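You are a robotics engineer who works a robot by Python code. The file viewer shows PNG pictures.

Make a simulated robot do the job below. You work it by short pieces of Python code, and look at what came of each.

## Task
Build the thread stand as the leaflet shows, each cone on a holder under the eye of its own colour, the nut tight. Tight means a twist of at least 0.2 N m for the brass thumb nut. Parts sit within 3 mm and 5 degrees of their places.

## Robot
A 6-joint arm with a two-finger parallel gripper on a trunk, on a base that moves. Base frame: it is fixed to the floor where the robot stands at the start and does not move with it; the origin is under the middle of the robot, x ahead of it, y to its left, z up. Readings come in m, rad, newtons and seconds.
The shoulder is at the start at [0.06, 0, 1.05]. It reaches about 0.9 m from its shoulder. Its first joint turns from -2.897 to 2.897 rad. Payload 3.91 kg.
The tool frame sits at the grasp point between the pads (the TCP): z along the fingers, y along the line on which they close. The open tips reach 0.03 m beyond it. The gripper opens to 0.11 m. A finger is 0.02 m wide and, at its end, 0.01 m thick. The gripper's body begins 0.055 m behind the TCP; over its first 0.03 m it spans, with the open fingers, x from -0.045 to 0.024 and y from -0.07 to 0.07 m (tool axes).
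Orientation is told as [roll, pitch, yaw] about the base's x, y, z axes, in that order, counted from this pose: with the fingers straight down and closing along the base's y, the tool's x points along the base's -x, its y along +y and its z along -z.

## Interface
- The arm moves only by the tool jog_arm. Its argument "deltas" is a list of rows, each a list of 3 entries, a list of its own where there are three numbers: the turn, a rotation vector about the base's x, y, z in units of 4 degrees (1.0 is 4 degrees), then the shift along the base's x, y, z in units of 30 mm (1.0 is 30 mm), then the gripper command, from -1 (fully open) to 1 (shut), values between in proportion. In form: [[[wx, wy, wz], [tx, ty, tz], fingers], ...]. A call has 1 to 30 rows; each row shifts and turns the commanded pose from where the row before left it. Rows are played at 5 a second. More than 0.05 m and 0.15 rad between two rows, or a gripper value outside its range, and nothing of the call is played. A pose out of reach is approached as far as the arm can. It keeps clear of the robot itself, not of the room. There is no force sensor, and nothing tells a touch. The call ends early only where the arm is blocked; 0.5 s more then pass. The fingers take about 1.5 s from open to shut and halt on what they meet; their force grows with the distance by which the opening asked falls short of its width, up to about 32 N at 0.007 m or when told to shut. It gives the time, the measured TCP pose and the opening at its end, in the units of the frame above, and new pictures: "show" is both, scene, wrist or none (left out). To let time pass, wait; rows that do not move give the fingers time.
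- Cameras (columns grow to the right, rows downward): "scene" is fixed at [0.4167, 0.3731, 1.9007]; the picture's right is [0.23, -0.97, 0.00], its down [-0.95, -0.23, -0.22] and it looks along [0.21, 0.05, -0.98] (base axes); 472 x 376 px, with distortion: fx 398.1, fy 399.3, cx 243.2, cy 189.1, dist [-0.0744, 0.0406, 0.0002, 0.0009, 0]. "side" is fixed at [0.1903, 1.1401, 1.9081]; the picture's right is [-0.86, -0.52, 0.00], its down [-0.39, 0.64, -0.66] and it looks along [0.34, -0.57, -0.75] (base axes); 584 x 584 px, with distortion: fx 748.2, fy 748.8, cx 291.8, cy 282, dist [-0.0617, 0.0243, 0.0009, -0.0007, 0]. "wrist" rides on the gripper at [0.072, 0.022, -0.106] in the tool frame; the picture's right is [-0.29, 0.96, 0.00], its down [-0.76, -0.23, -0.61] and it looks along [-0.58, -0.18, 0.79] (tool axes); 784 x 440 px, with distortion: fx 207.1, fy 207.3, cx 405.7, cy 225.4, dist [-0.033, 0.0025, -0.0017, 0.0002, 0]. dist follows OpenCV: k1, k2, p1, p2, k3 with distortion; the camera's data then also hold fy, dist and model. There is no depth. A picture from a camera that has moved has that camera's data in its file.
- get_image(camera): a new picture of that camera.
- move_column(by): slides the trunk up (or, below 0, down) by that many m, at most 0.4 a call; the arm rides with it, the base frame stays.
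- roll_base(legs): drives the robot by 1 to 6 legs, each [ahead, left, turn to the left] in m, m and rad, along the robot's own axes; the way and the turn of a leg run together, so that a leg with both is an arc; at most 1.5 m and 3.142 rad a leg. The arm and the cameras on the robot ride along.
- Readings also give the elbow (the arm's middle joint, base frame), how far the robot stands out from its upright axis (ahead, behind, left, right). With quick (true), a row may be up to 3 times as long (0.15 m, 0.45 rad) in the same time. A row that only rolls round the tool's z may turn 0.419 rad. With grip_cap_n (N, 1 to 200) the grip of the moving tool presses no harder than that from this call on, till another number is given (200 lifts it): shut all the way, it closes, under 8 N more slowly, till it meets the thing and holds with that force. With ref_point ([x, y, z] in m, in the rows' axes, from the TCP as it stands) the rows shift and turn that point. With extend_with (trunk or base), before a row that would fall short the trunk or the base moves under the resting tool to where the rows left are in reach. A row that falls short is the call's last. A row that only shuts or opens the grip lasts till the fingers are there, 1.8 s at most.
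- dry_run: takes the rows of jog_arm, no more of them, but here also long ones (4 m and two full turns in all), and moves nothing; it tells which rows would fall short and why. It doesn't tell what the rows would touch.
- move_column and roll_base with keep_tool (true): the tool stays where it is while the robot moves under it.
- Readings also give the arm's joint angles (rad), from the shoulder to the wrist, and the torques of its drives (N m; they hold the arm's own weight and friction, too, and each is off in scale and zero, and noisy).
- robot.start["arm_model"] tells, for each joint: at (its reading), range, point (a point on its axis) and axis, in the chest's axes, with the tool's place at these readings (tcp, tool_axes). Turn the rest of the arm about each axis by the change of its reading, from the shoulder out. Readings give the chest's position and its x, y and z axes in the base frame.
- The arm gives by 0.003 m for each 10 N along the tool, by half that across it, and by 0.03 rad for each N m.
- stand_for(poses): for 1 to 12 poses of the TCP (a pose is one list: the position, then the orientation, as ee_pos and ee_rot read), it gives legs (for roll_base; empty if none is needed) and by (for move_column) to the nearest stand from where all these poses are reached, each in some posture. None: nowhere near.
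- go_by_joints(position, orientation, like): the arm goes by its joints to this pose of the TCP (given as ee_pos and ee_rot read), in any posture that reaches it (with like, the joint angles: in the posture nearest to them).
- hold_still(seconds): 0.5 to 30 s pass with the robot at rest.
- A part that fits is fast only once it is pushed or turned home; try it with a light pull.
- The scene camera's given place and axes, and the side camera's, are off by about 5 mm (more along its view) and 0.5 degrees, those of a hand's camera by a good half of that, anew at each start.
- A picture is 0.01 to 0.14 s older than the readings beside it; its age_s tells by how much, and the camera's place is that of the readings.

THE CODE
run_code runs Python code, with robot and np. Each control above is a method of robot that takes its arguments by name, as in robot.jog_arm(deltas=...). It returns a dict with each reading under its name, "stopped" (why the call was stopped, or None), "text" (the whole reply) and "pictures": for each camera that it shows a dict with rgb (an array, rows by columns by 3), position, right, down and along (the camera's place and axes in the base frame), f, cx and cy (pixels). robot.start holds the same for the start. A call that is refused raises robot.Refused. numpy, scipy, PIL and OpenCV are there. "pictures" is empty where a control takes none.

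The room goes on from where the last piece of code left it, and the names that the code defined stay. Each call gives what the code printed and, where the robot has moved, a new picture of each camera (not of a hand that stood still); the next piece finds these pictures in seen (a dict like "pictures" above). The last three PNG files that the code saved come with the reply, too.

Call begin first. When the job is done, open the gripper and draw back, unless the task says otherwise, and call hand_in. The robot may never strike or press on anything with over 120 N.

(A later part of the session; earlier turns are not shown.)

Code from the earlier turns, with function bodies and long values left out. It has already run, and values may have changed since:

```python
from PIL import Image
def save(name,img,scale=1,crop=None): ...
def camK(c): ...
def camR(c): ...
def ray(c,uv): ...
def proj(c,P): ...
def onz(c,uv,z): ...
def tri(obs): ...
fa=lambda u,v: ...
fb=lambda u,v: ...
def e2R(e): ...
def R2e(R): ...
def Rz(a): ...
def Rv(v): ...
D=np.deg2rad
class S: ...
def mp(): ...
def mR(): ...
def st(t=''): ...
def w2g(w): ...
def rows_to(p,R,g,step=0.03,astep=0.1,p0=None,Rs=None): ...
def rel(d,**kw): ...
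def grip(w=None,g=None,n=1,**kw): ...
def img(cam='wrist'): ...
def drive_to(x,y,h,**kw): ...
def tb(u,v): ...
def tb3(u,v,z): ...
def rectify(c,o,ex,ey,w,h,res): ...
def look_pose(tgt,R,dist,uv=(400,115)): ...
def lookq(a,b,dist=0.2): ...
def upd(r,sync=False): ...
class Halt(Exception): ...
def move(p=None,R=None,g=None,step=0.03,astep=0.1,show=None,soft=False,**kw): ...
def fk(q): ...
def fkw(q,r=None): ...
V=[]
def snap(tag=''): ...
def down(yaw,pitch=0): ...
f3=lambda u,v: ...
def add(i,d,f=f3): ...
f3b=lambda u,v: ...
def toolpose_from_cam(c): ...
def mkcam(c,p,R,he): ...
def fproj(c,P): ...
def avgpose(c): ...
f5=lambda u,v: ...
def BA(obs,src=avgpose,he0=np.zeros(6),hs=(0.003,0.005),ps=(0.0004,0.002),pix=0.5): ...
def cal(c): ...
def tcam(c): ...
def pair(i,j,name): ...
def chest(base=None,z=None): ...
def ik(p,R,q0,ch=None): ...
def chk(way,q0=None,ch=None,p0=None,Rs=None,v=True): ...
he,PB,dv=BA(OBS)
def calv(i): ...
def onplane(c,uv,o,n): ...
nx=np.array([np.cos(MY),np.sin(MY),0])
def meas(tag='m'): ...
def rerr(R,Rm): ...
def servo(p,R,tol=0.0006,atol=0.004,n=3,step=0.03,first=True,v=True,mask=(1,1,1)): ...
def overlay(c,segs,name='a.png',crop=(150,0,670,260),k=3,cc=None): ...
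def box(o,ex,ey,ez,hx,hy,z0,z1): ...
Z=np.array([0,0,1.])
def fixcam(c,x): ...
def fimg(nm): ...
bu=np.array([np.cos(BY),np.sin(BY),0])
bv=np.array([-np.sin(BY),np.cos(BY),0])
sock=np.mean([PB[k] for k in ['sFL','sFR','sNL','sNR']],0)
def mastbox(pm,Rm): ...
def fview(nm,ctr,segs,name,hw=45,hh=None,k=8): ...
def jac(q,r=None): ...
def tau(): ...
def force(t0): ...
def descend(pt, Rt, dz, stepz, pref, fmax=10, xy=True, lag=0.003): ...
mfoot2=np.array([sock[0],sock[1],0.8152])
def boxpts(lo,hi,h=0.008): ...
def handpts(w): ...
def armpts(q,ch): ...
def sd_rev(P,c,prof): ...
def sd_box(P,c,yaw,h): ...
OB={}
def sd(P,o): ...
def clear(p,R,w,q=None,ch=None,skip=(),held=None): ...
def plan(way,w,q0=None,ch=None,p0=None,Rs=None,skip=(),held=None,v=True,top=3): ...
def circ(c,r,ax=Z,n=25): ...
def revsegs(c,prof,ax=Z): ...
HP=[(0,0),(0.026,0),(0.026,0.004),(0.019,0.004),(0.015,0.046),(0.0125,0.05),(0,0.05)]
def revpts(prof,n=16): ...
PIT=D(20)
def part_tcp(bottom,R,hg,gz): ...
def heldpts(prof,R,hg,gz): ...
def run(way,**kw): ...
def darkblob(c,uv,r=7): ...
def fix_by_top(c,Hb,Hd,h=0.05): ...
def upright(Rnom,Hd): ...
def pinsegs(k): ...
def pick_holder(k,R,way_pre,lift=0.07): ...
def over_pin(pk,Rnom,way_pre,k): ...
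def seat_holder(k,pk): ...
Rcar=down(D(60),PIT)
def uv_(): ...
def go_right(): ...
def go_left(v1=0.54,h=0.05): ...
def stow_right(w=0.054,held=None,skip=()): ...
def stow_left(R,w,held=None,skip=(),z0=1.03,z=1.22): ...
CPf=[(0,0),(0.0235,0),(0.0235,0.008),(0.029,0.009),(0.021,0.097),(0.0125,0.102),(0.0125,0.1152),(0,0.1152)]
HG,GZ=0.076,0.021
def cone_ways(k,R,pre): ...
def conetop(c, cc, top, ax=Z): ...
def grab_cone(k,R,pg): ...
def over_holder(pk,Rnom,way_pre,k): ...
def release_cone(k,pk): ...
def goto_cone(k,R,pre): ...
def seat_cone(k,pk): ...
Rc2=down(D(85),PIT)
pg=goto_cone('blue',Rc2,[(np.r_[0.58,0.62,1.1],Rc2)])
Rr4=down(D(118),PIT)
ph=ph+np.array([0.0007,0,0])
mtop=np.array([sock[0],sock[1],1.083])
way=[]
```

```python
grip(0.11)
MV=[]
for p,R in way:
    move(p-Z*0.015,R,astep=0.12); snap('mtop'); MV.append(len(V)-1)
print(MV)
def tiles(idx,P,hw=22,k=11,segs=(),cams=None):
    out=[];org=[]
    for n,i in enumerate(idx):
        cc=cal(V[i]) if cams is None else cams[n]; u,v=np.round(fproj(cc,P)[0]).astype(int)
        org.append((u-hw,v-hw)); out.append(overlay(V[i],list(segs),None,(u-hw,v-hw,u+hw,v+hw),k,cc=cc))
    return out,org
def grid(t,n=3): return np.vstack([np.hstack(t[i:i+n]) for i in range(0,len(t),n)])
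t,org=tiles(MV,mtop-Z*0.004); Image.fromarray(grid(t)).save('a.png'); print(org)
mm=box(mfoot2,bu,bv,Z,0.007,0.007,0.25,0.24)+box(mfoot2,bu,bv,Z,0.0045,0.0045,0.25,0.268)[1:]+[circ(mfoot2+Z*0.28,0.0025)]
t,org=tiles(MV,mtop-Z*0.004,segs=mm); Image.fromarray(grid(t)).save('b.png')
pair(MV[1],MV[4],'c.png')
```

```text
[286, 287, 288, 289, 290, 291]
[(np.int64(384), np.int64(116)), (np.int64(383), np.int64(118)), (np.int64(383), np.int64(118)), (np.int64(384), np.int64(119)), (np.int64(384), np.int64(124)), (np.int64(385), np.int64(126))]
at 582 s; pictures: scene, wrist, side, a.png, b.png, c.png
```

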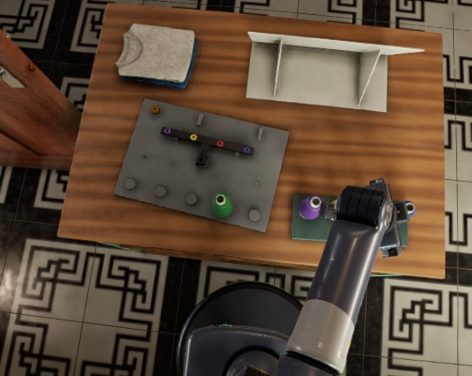

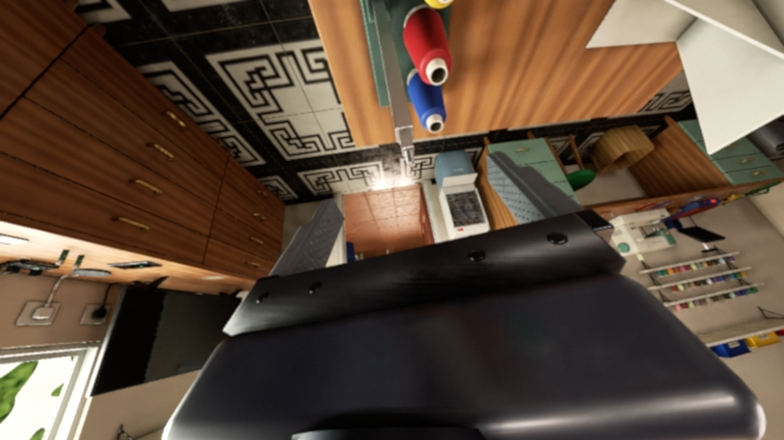

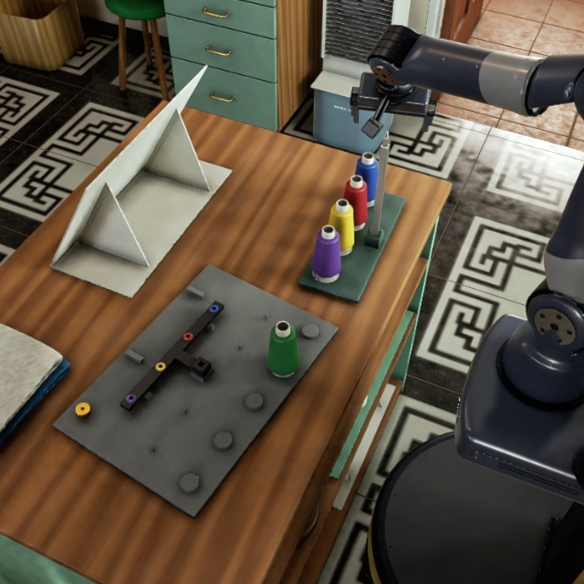

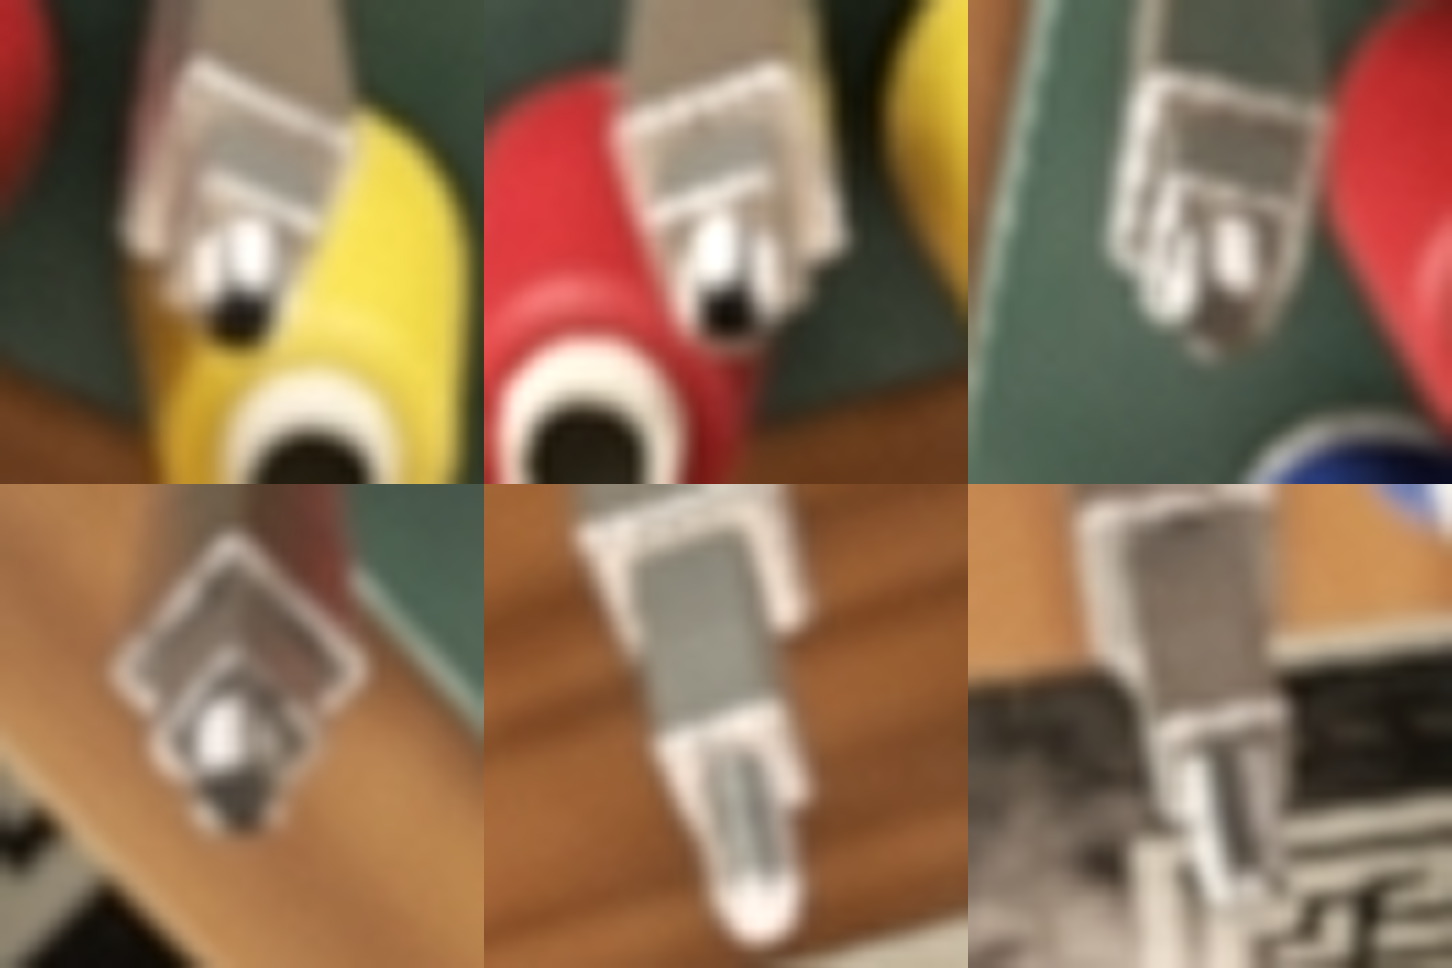

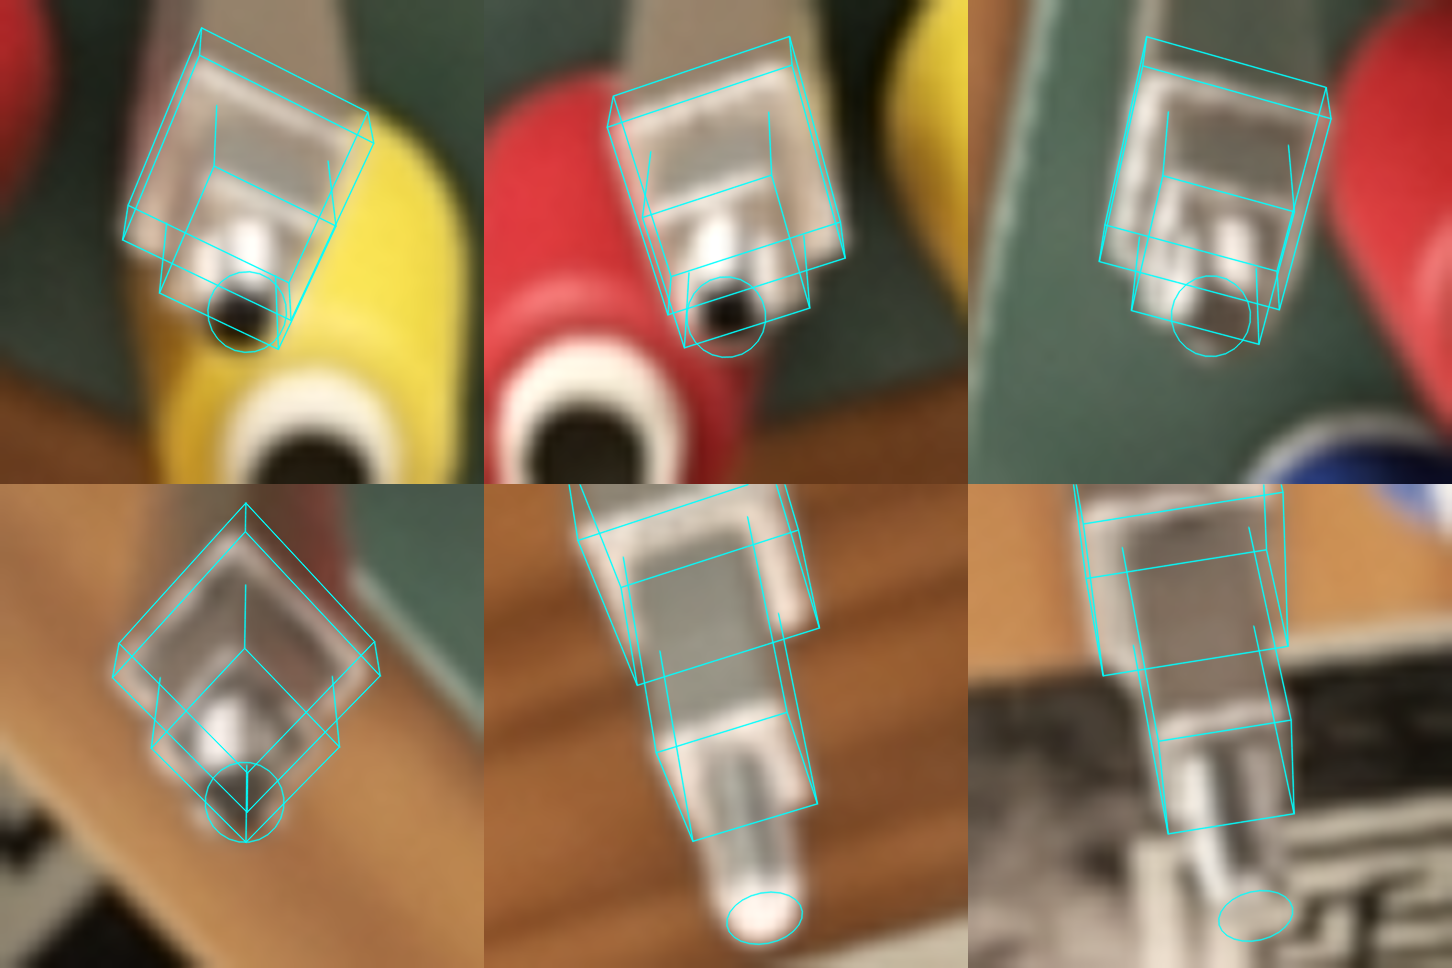

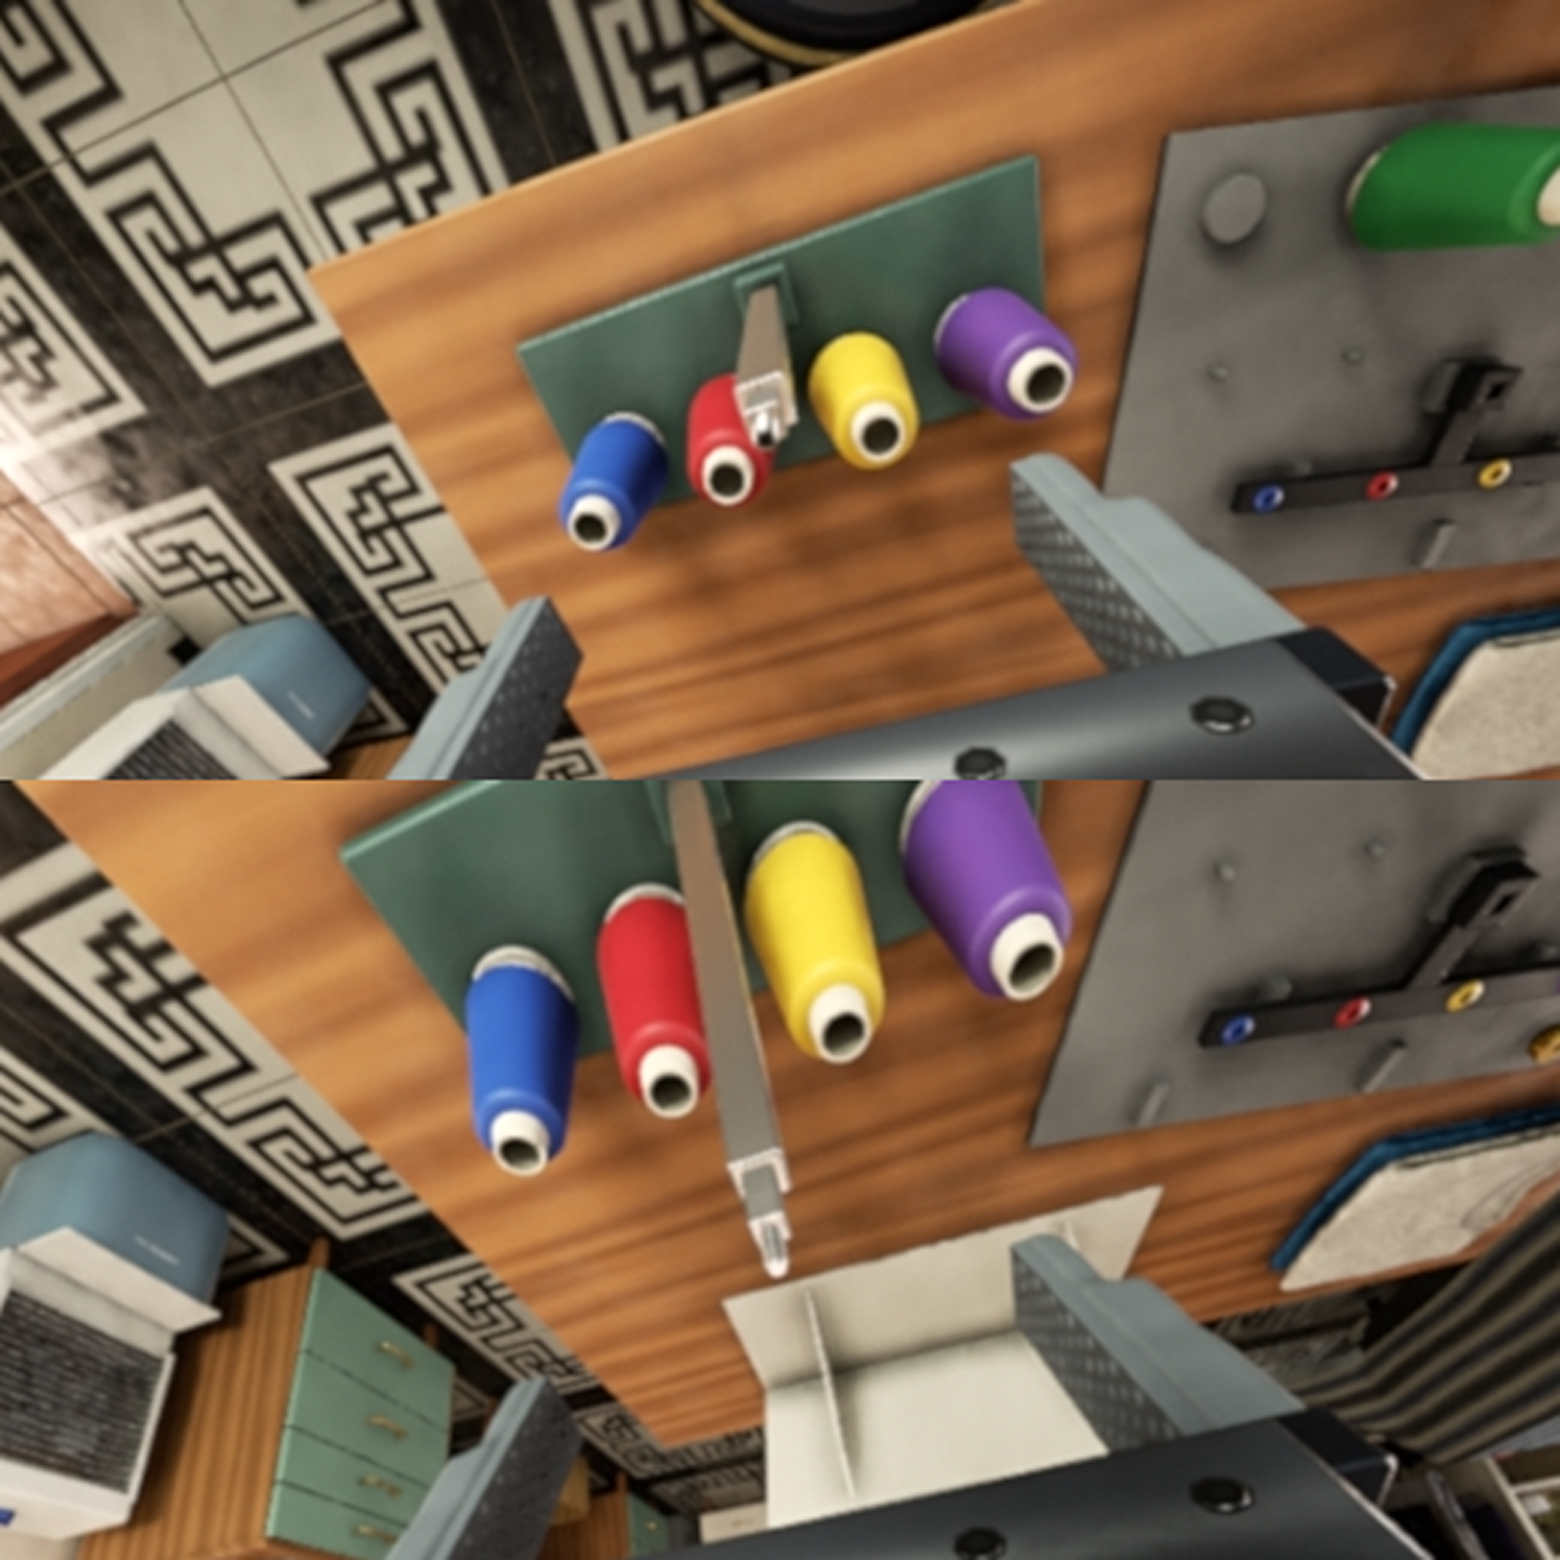

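```python
ft=lambda o,u,v:(o[0]+(u+.5)/11-.5,o[1]+(v+.5)/11-.5)
tp=[(240,314),(243,314),(252,316),(236,314),(273,428)]
stud,e=tri([(cal(V[i]),ft(o,*uv)) for i,o,uv in zip(MV,org,tp)]); print('stud',stud,e,stud-sock)
for k,pk in [('purple','p1'),('yellow','p2'),('red','p3'),('blue','p4')]:
    top=OB[k][1]+Z*0.1152; ob=[]
    for i in MV:
        cc=cal(V[i]); u,v=fproj(cc,top)[0]
        if 12<v<200 and 20<u<760:
            t_,sc=conetop(V[i],cc,top)
            if sc>50: ob.append((cc,fproj(cc,t_)[0]))
    cs=fimg('side'); t_,sc=conetop(cs,cs,top); ob.append((cs,fproj(cs,t_)[0]))
    P,e=tri(ob); print(k,P,np.round((P-top)*1000,1),e)
segs=sum([revsegs(OB[k][1],CPf) for k in ['purple','yellow','red','blue']],[])
overlay(V[MV[4]],segs,'a.png',crop=(290,0,520,140),k=6);
```

```text
stud [0.6029 0.1206 1.0945] [0.0004, 0.0002, 0.0004, 0.0007, 0.0004] [ 0.0002 -0.      0.2524]
purple [0.6443 0.245  0.9326] [ 0.1 -0.2 -0.3] [0.0002, 0.0003, 0.0005, 0.0002]
yellow [0.6566 0.1678 0.9333] [ 0.6 -0.3  0.4] [0.0005, 0.0001, 0.0001, 0.0008, 0.0005, 0.0001]
red [0.6669 0.0904 0.9332] [-0.6 -0.8  0.3] [0.0006, 0.0003, 0.0003, 0.0008, 0.0007, 0.0005, 0.0004]
blue [0.6807 0.0141 0.9339] [1.6 0.1 1. ] [0.0009, 0.0002, 0.0003, 0.0008, 0.0006, 0.0006, 0.0003]
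at 582 s; pictures: a.png
```

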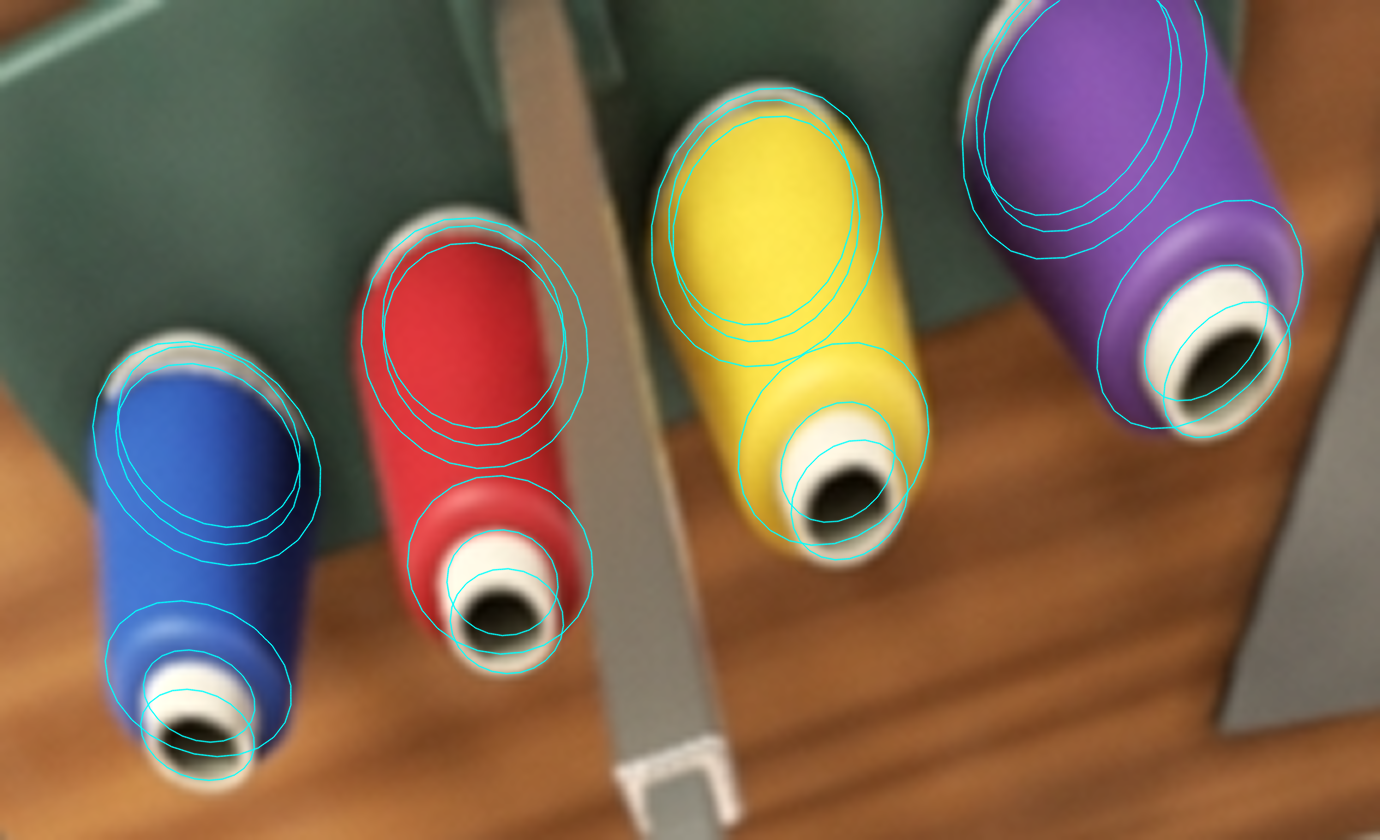

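```python
tg=np.r_[PB['p4'][:2],0.825]
Rv1=down(D(10),D(55)); Rv2=down(D(85),D(50))
p1_=look_pose(tg,Rv1,0.2,(405,95)); p2_=look_pose(tg,Rv2,0.2,(405,95))
print(p1_,p2_)
way=[([0.56,0.12,1.2],down(0,D(30))),([0.52,0.0,1.15],down(D(10),D(40))),([0.53,0.0,1.0],Rv1),(p1_,Rv1)]
print(plan(way,0.11))
way2=way+[(p1_+[-0.02,-0.06,0.08],down(D(40),D(50))),(p2_+[0,-0.02,0.08],Rv2),(p2_,Rv2)]
print(plan(way2,0.11))
```

```text
[ 0.6335 -0.0069  0.9201] [ 0.6883 -0.0271  0.924 ]
  q [ 0.71  0.04  1.56  0.31  1.12 -0.66] |q5|>0.95 lim 0.89 err 0.0000 [('finger-mast', 41), ('body-mast', 97), ('cam-mast', 137)]
  q [ 1.14  0.23  1.57  0.71  1.15 -1.42] |q5|>1.10 lim 0.85 err 0.0000 [('finger-mast', 69), ('body-mast', 154), ('cam-mast', 197)]
  q [ 1.21  0.52  1.85  1.3   0.94 -2.19] |q5|>0.94 lim 0.80 err 0.0000 [('finger-mast', 65), ('body-mast', 107), ('finger-red', 123)]
  q [ 1.    0.82  1.65  1.52  0.79 -2.28] |q5|>0.79 lim 0.72 err 0.0000 [('finger-red', 11), ('finger-blue', 25), ('finger-h1', 42)]
(True, 0.010720688483286233, array([ 1.0039,  0.8229,  0.    ,  1.6492,  1.5174,  0.7928, -2.2835]))
  q [ 0.71  0.04  1.56  0.31  1.12 -0.66] |q5|>0.95 lim 0.89 err 0.0000 [('finger-mast', 41), ('body-mast', 97), ('cam-mast', 137)]
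  q [ 1.14  0.23  1.57  0.71  1.15 -1.42] |q5|>1.10 lim 0.85 err 0.0000 [('finger-mast', 69), ('body-mast', 154), ('cam-mast', 197)]
  q [ 1.21  0.52  1.85  1.3   0.94 -2.19] |q5|>0.94 lim 0.80 err 0.0000 [('finger-mast', 65), ('body-mast', 107), ('finger-red', 123)]
  q [ 1.    0.82  1.65  1.52  0.79 -2.28] |q5|>0.79 lim 0.72 err 0.0000 [('finger-red', 11), ('finger-blue', 25), ('finger-h1', 42)]
  q [ 1.12  0.88  1.13  0.89  1.38 -1.99] |q5|>0.89 lim 0.63 err 0.0000 [('finger-blue', 28), ('finger-red', 29), ('finger-mast', 60)]
  q [ 0.93  1.44  0.02  0.78  2.18 -1.99] |q5|>1.49 lim -0.17 err 0.0000 [('finger-blue', 65), ('arm-mast', 105), ('finger-mast', 110)]
  q [ 0.91  1.4   0.34  0.69  1.96 -2.19] |q5|>1.96 lim -0.10 err 0.0000 [('finger-blue', 22), ('finger-h4', 49), ('finger-p4', 53)]
(False, 0.010720688483286233, array([ 0.9086,  1.4   ,  0.    ,  0.3394,  0.6871,  1.9563, -2.1855]))
at 582 s; pictures: none, as the robot has not moved
```

```python
Rv1=down(D(5),D(58)); Rv2=down(D(55),D(55))
p1_=look_pose(tg,Rv1,0.225,(405,95)); p2_=look_pose(tg,Rv2,0.225,(405,95))
way=[([0.56,0.12,1.2],down(0,D(30))),([0.52,0.0,1.15],down(D(10),D(40))),([0.53,0.0,1.0],Rv1),(p1_,Rv1),(p1_+[-0.02,-0.04,0.02],down(D(30),D(55))),(p2_,Rv2)]
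ok,wc,q=plan(way,0.11); assert ok and wc>0.02
run(way[:4],astep=0.12); ca=snap('blue'); run(way[4:],astep=0.12); cb2=snap('blue')
ims=[]
for c in [ca,cb2]:
    sg=revsegs(OB['h4'][1],HP[:3])+revsegs(OB['blue'][1],CPf)[1:]
    ims.append(np.hstack([overlay(c,[],None,(330,30,490,200),4),overlay(c,sg,None,(330,30,490,200),4)]))
Image.fromarray(np.vstack(ims)).save('a.png')
save('b.png',ca['rgb'],3,(280,0,784,240))
```

```text
q [ 0.71  0.04  1.56  0.31  1.12 -0.66] |q5|>0.95 lim 0.89 err 0.0000 [('finger-mast', 41), ('body-mast', 97), ('cam-mast', 137)]
  q [ 1.14  0.23  1.57  0.71  1.15 -1.42] |q5|>1.10 lim 0.85 err 0.0000 [('finger-mast', 69), ('body-mast', 154), ('cam-mast', 197)]
  q [ 1.21  0.52  1.91  1.44  0.91 -2.26] |q5|>0.90 lim 0.74 err 0.0000 [('finger-mast', 61), ('body-mast', 105), ('finger-red', 119)]
  q [ 1.05  0.77  1.78  1.68  0.81 -2.42] |q5|>0.81 lim 0.58 err 0.0000 [('finger-red', 27), ('finger-mast', 41), ('finger-blue', 42)]
  q [ 1.17  0.86  1.42  1.09  1.18 -2.19] |q5|>0.91 lim 0.69 err 0.0000 [('finger-red', 48), ('finger-blue', 51), ('finger-mast', 56)]
  q [ 1.06  1.14  0.91  0.89  1.54 -2.14] |q5|>1.29 lim 0.47 err 0.0000 [('finger-blue', 39), ('finger-h4', 70), ('finger-p4', 74)]
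at 593 s; pictures: scene, wrist, side, a.png, b.png
```

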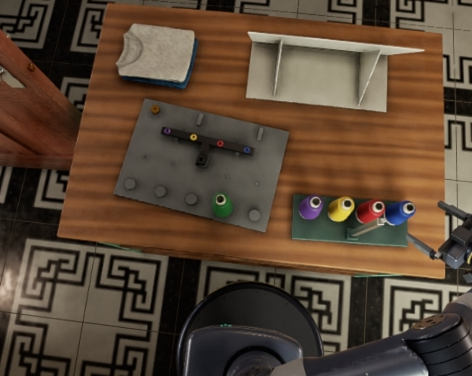

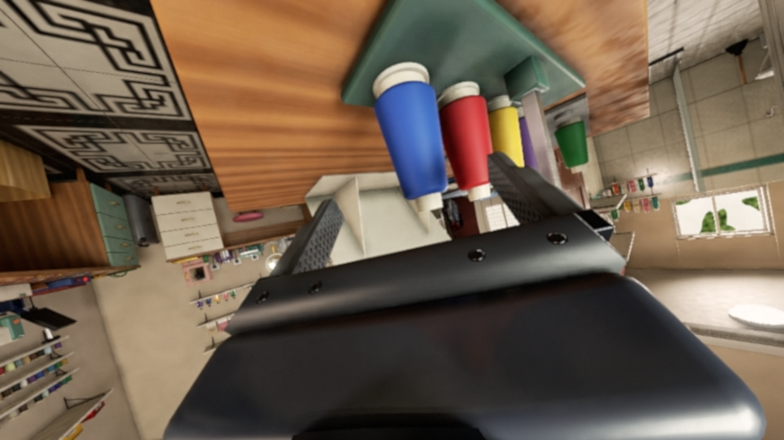

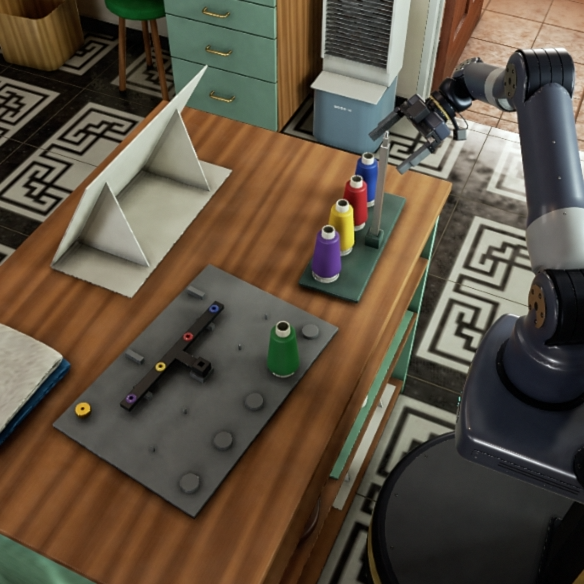

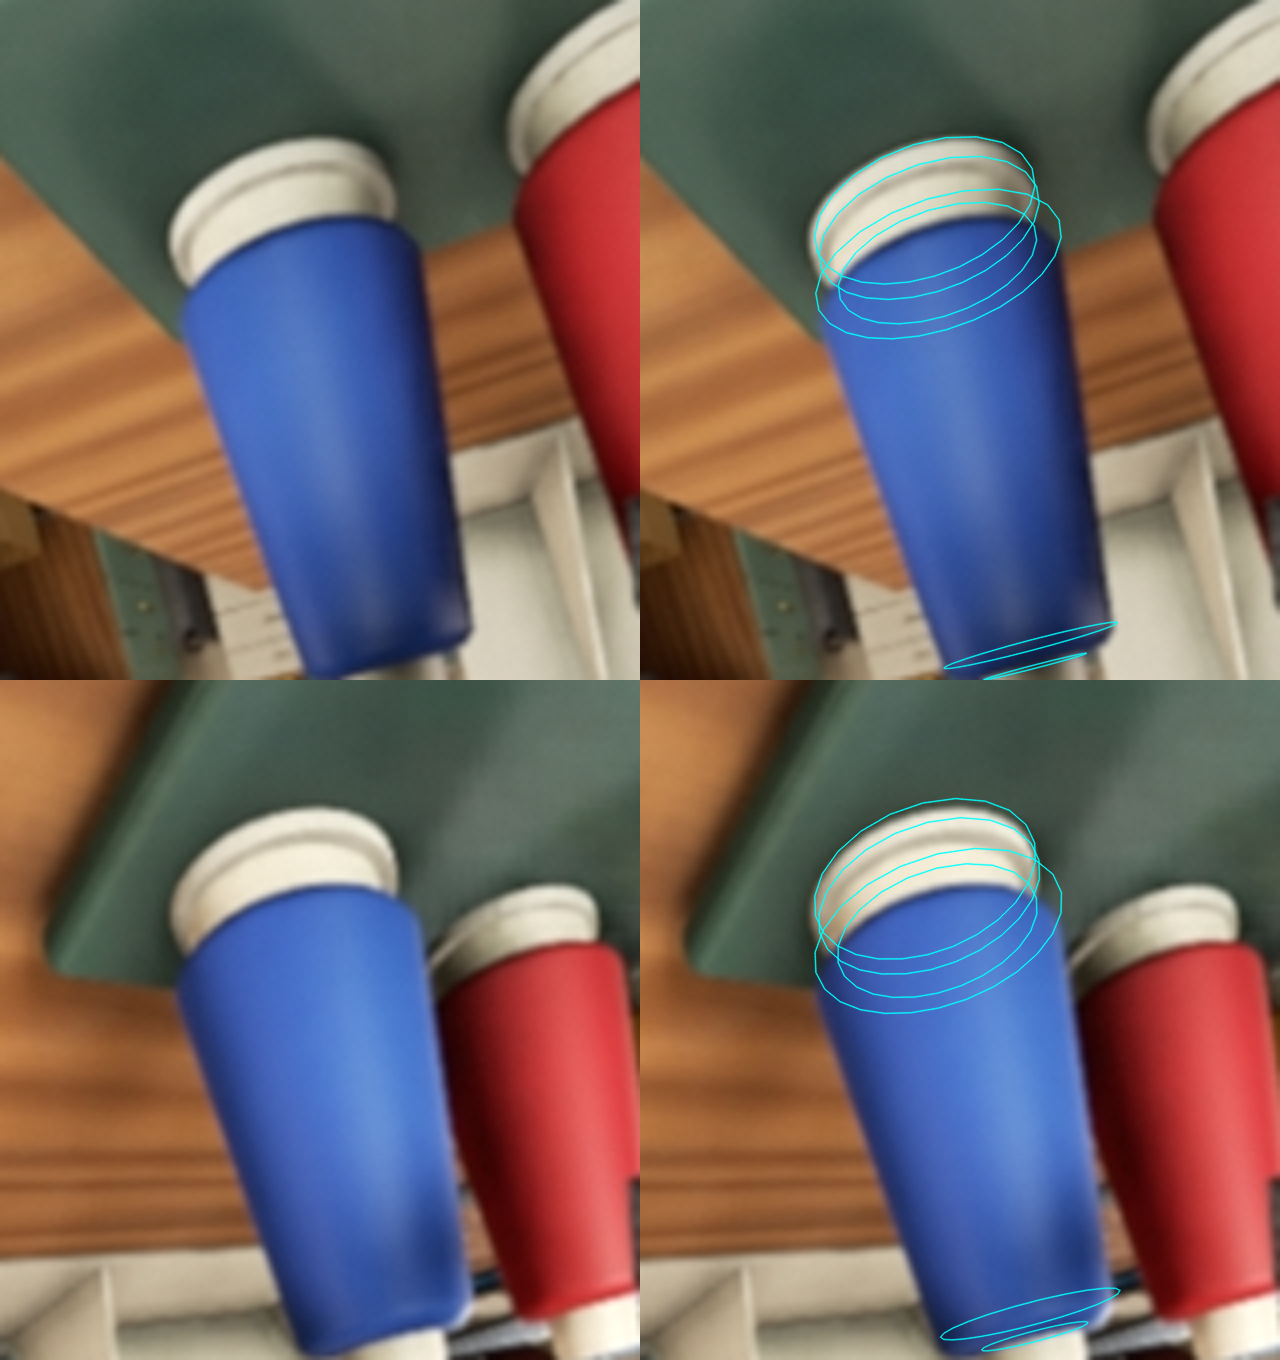

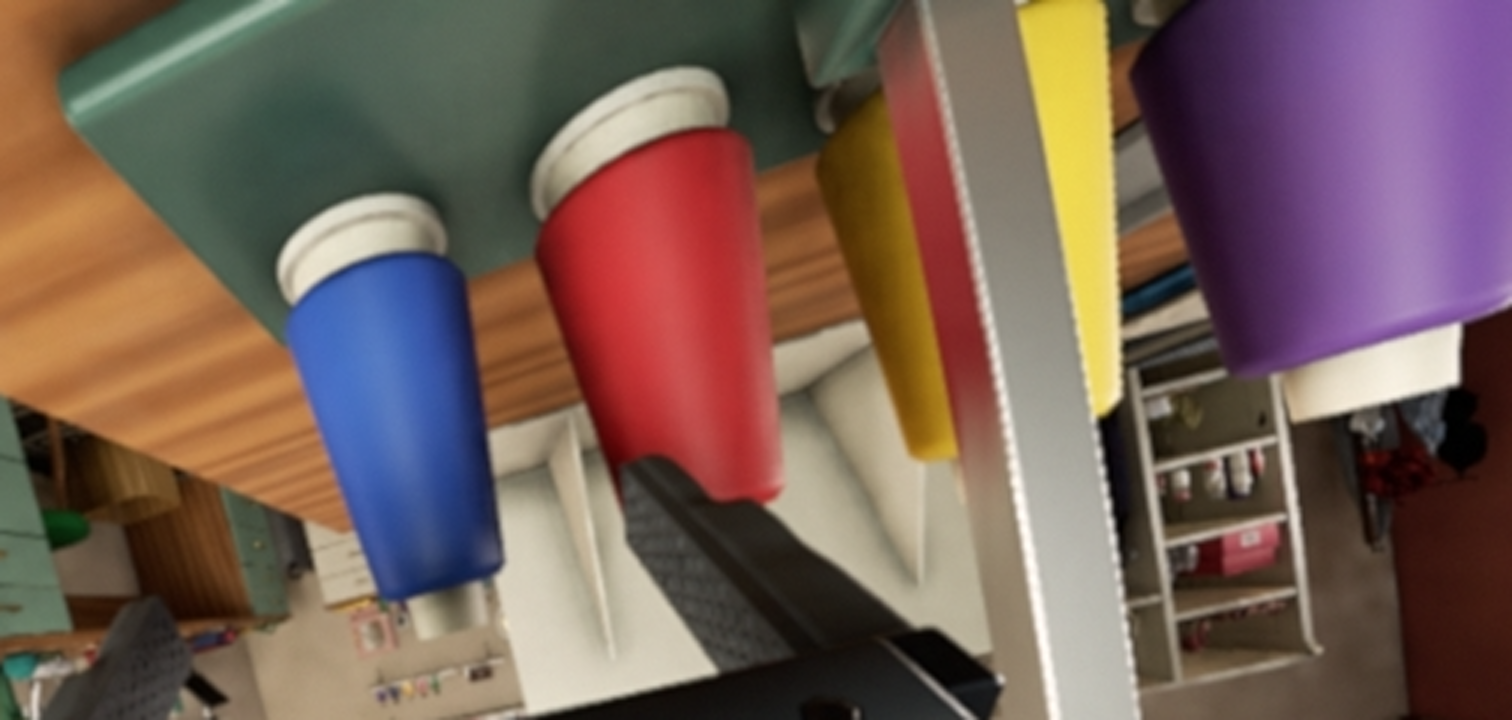

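```python
back=[(p1_+[-0.02,-0.04,0.02],down(D(30),D(55))),([0.52,0.0,1.02],Rv1),([0.50,0.0,1.15],down(D(10),D(40))),([0.52,0.22,1.2],down(0,D(20)))]
ok,wc,q=plan(back,0.11); assert ok and wc>0.02
run(back,astep=0.12)
drive_to(*tb(0.16,0.42),0.05); print(uv_())
hubc=np.array([0.7125,0.565,0.832])
way=[([0.66,0.56,1.05],down(0))]
for yaw,pit in [(0,0),(-15,30),(-70,35),(-120,0),(60,10)]:
    R=down(D(yaw),D(pit)); p=look_pose(hubc,R,0.19,(405,125)); way.append((p,R))
print([w[0] for w in way]); ok,wc,q=plan(way,0.11); print(ok,wc)
```

```text
q [ 1.17  0.86  1.42  1.09  1.18 -2.19] |q5|>1.18 lim 0.60 err 0.0000 [('finger-blue', 52), ('finger-red', 79), ('finger-h4', 83)]
  q [ 1.24  0.46  1.91  1.38  0.93 -2.2 ] |q5|>0.93 lim 0.74 err 0.0000 [('finger-mast', 68), ('finger-blue', 92), ('finger-red', 98)]
  q [ 1.19  0.2   1.6   0.72  1.18 -1.46] |q5|>0.94 lim 0.78 err 0.0000 [('finger-mast', 72), ('body-mast', 116), ('finger-red', 153)]
  q [ 0.41 -0.11  1.64  0.1   1.28 -0.3 ] |q5|>1.14 lim 0.73 err 0.0000 [('finger-mast', 86), ('body-mast', 165), ('wrist-mast', 217)]
[0.1598 0.4164]
[[0.66, 0.56, 1.05], array([0.7435, 0.558 , 0.9133]), array([0.6974, 0.5618, 0.9179]), array([0.6987, 0.5825, 0.9164]), array([0.6909, 0.5416, 0.9133]), array([0.7268, 0.5758, 0.9175])]
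  q [-0.19  0.63  1.17 -0.    1.34  0.25] |q5|>1.22 lim 0.67 err 0.0000 [('finger-green', 104), ('body-green', 182), ('finger-hub', 186)]
  q [-0.15  1.    0.95 -0.    1.19  0.21] |q5|>1.19 lim 0.70 err 0.0000 [('finger-bar', 50), ('finger-hub', 56), ('finger-stem', 63)]
  q [-0.28  0.75  1.54 -0.63  0.5   1.11] |q5|>0.50 lim 1.03 err 0.0000 [('body-green', 43), ('finger-green', 48), ('finger-bar', 53)]
  q [-0.42  0.97  1.14 -0.65  1.21  1.99] |q5|>0.59 lim 0.80 err 0.0000 [('finger-green', 41), ('body-green', 47), ('finger-bar', 52)]
  q [-0.14  0.87  1.22 -0.    1.06  2.29] |q5|>1.06 lim 0.71 err 0.0000 [('finger-bar', 50), ('finger-green', 51), ('finger-hub', 52)]
  q [-0.14  0.91  1.13  0.16  0.99 -0.93] |q5|>0.92 lim 0.85 err 0.0000 [('finger-green', 31), ('body-green', 48), ('finger-bar', 50)]
True 0.03148677758045372
at 602 s; pictures: scene, wrist, side
```

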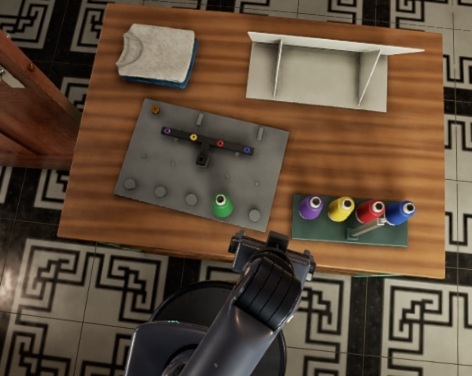

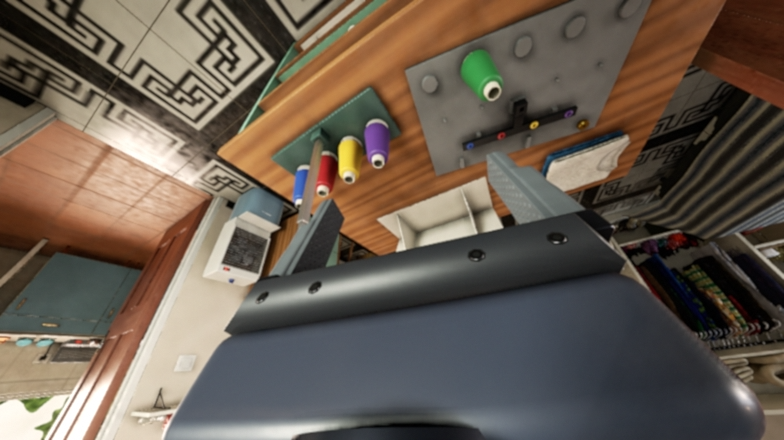

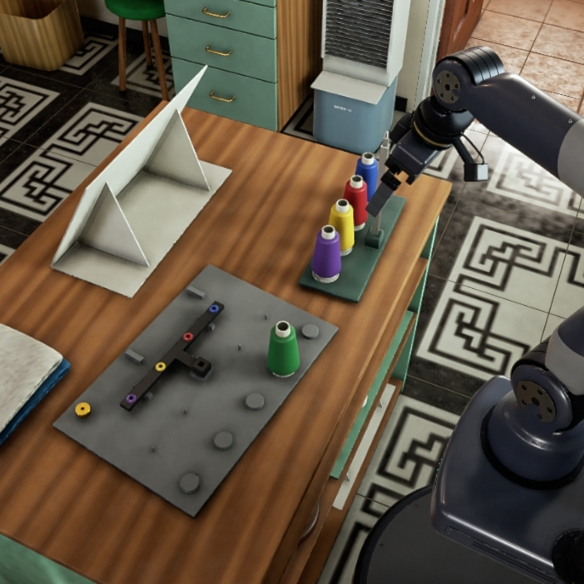

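```python
move(*way[0]); HV=[]
for p,R in way[1:]:
    move(p,R,astep=0.12); snap('hub'); HV.append(len(V)-1)
def bright(im): return (255*np.clip((im/255.)*1.8,0,1)**0.7).astype(np.uint8)
t,org=tiles(HV,hubc,hw=44,k=6); t.append(t[0]*0); Image.fromarray(bright(grid(t))).save('a.png'); print(org,HV)
hm=box(np.array([0.7125,0.565,0.8405]),nx,np.cross(Z,nx),Z,0.013,0.013,0,-0.02)+box(np.array([0.7125,0.565,0.8405]),nx,np.cross(Z,nx),Z,0.005,0.005,0,0)
t,org=tiles(HV,hubc,hw=44,k=6,segs=hm); t.append(t[0]*0); Image.fromarray(bright(grid(t))).save('b.png')
```

```text
[(np.int64(362), np.int64(81)), (np.int64(361), np.int64(81)), (np.int64(361), np.int64(81)), (np.int64(361), np.int64(82)), (np.int64(361), np.int64(82))] [294, 295, 296, 297, 298]
at 619 s; pictures: scene, wrist, side, a.png, b.png
```

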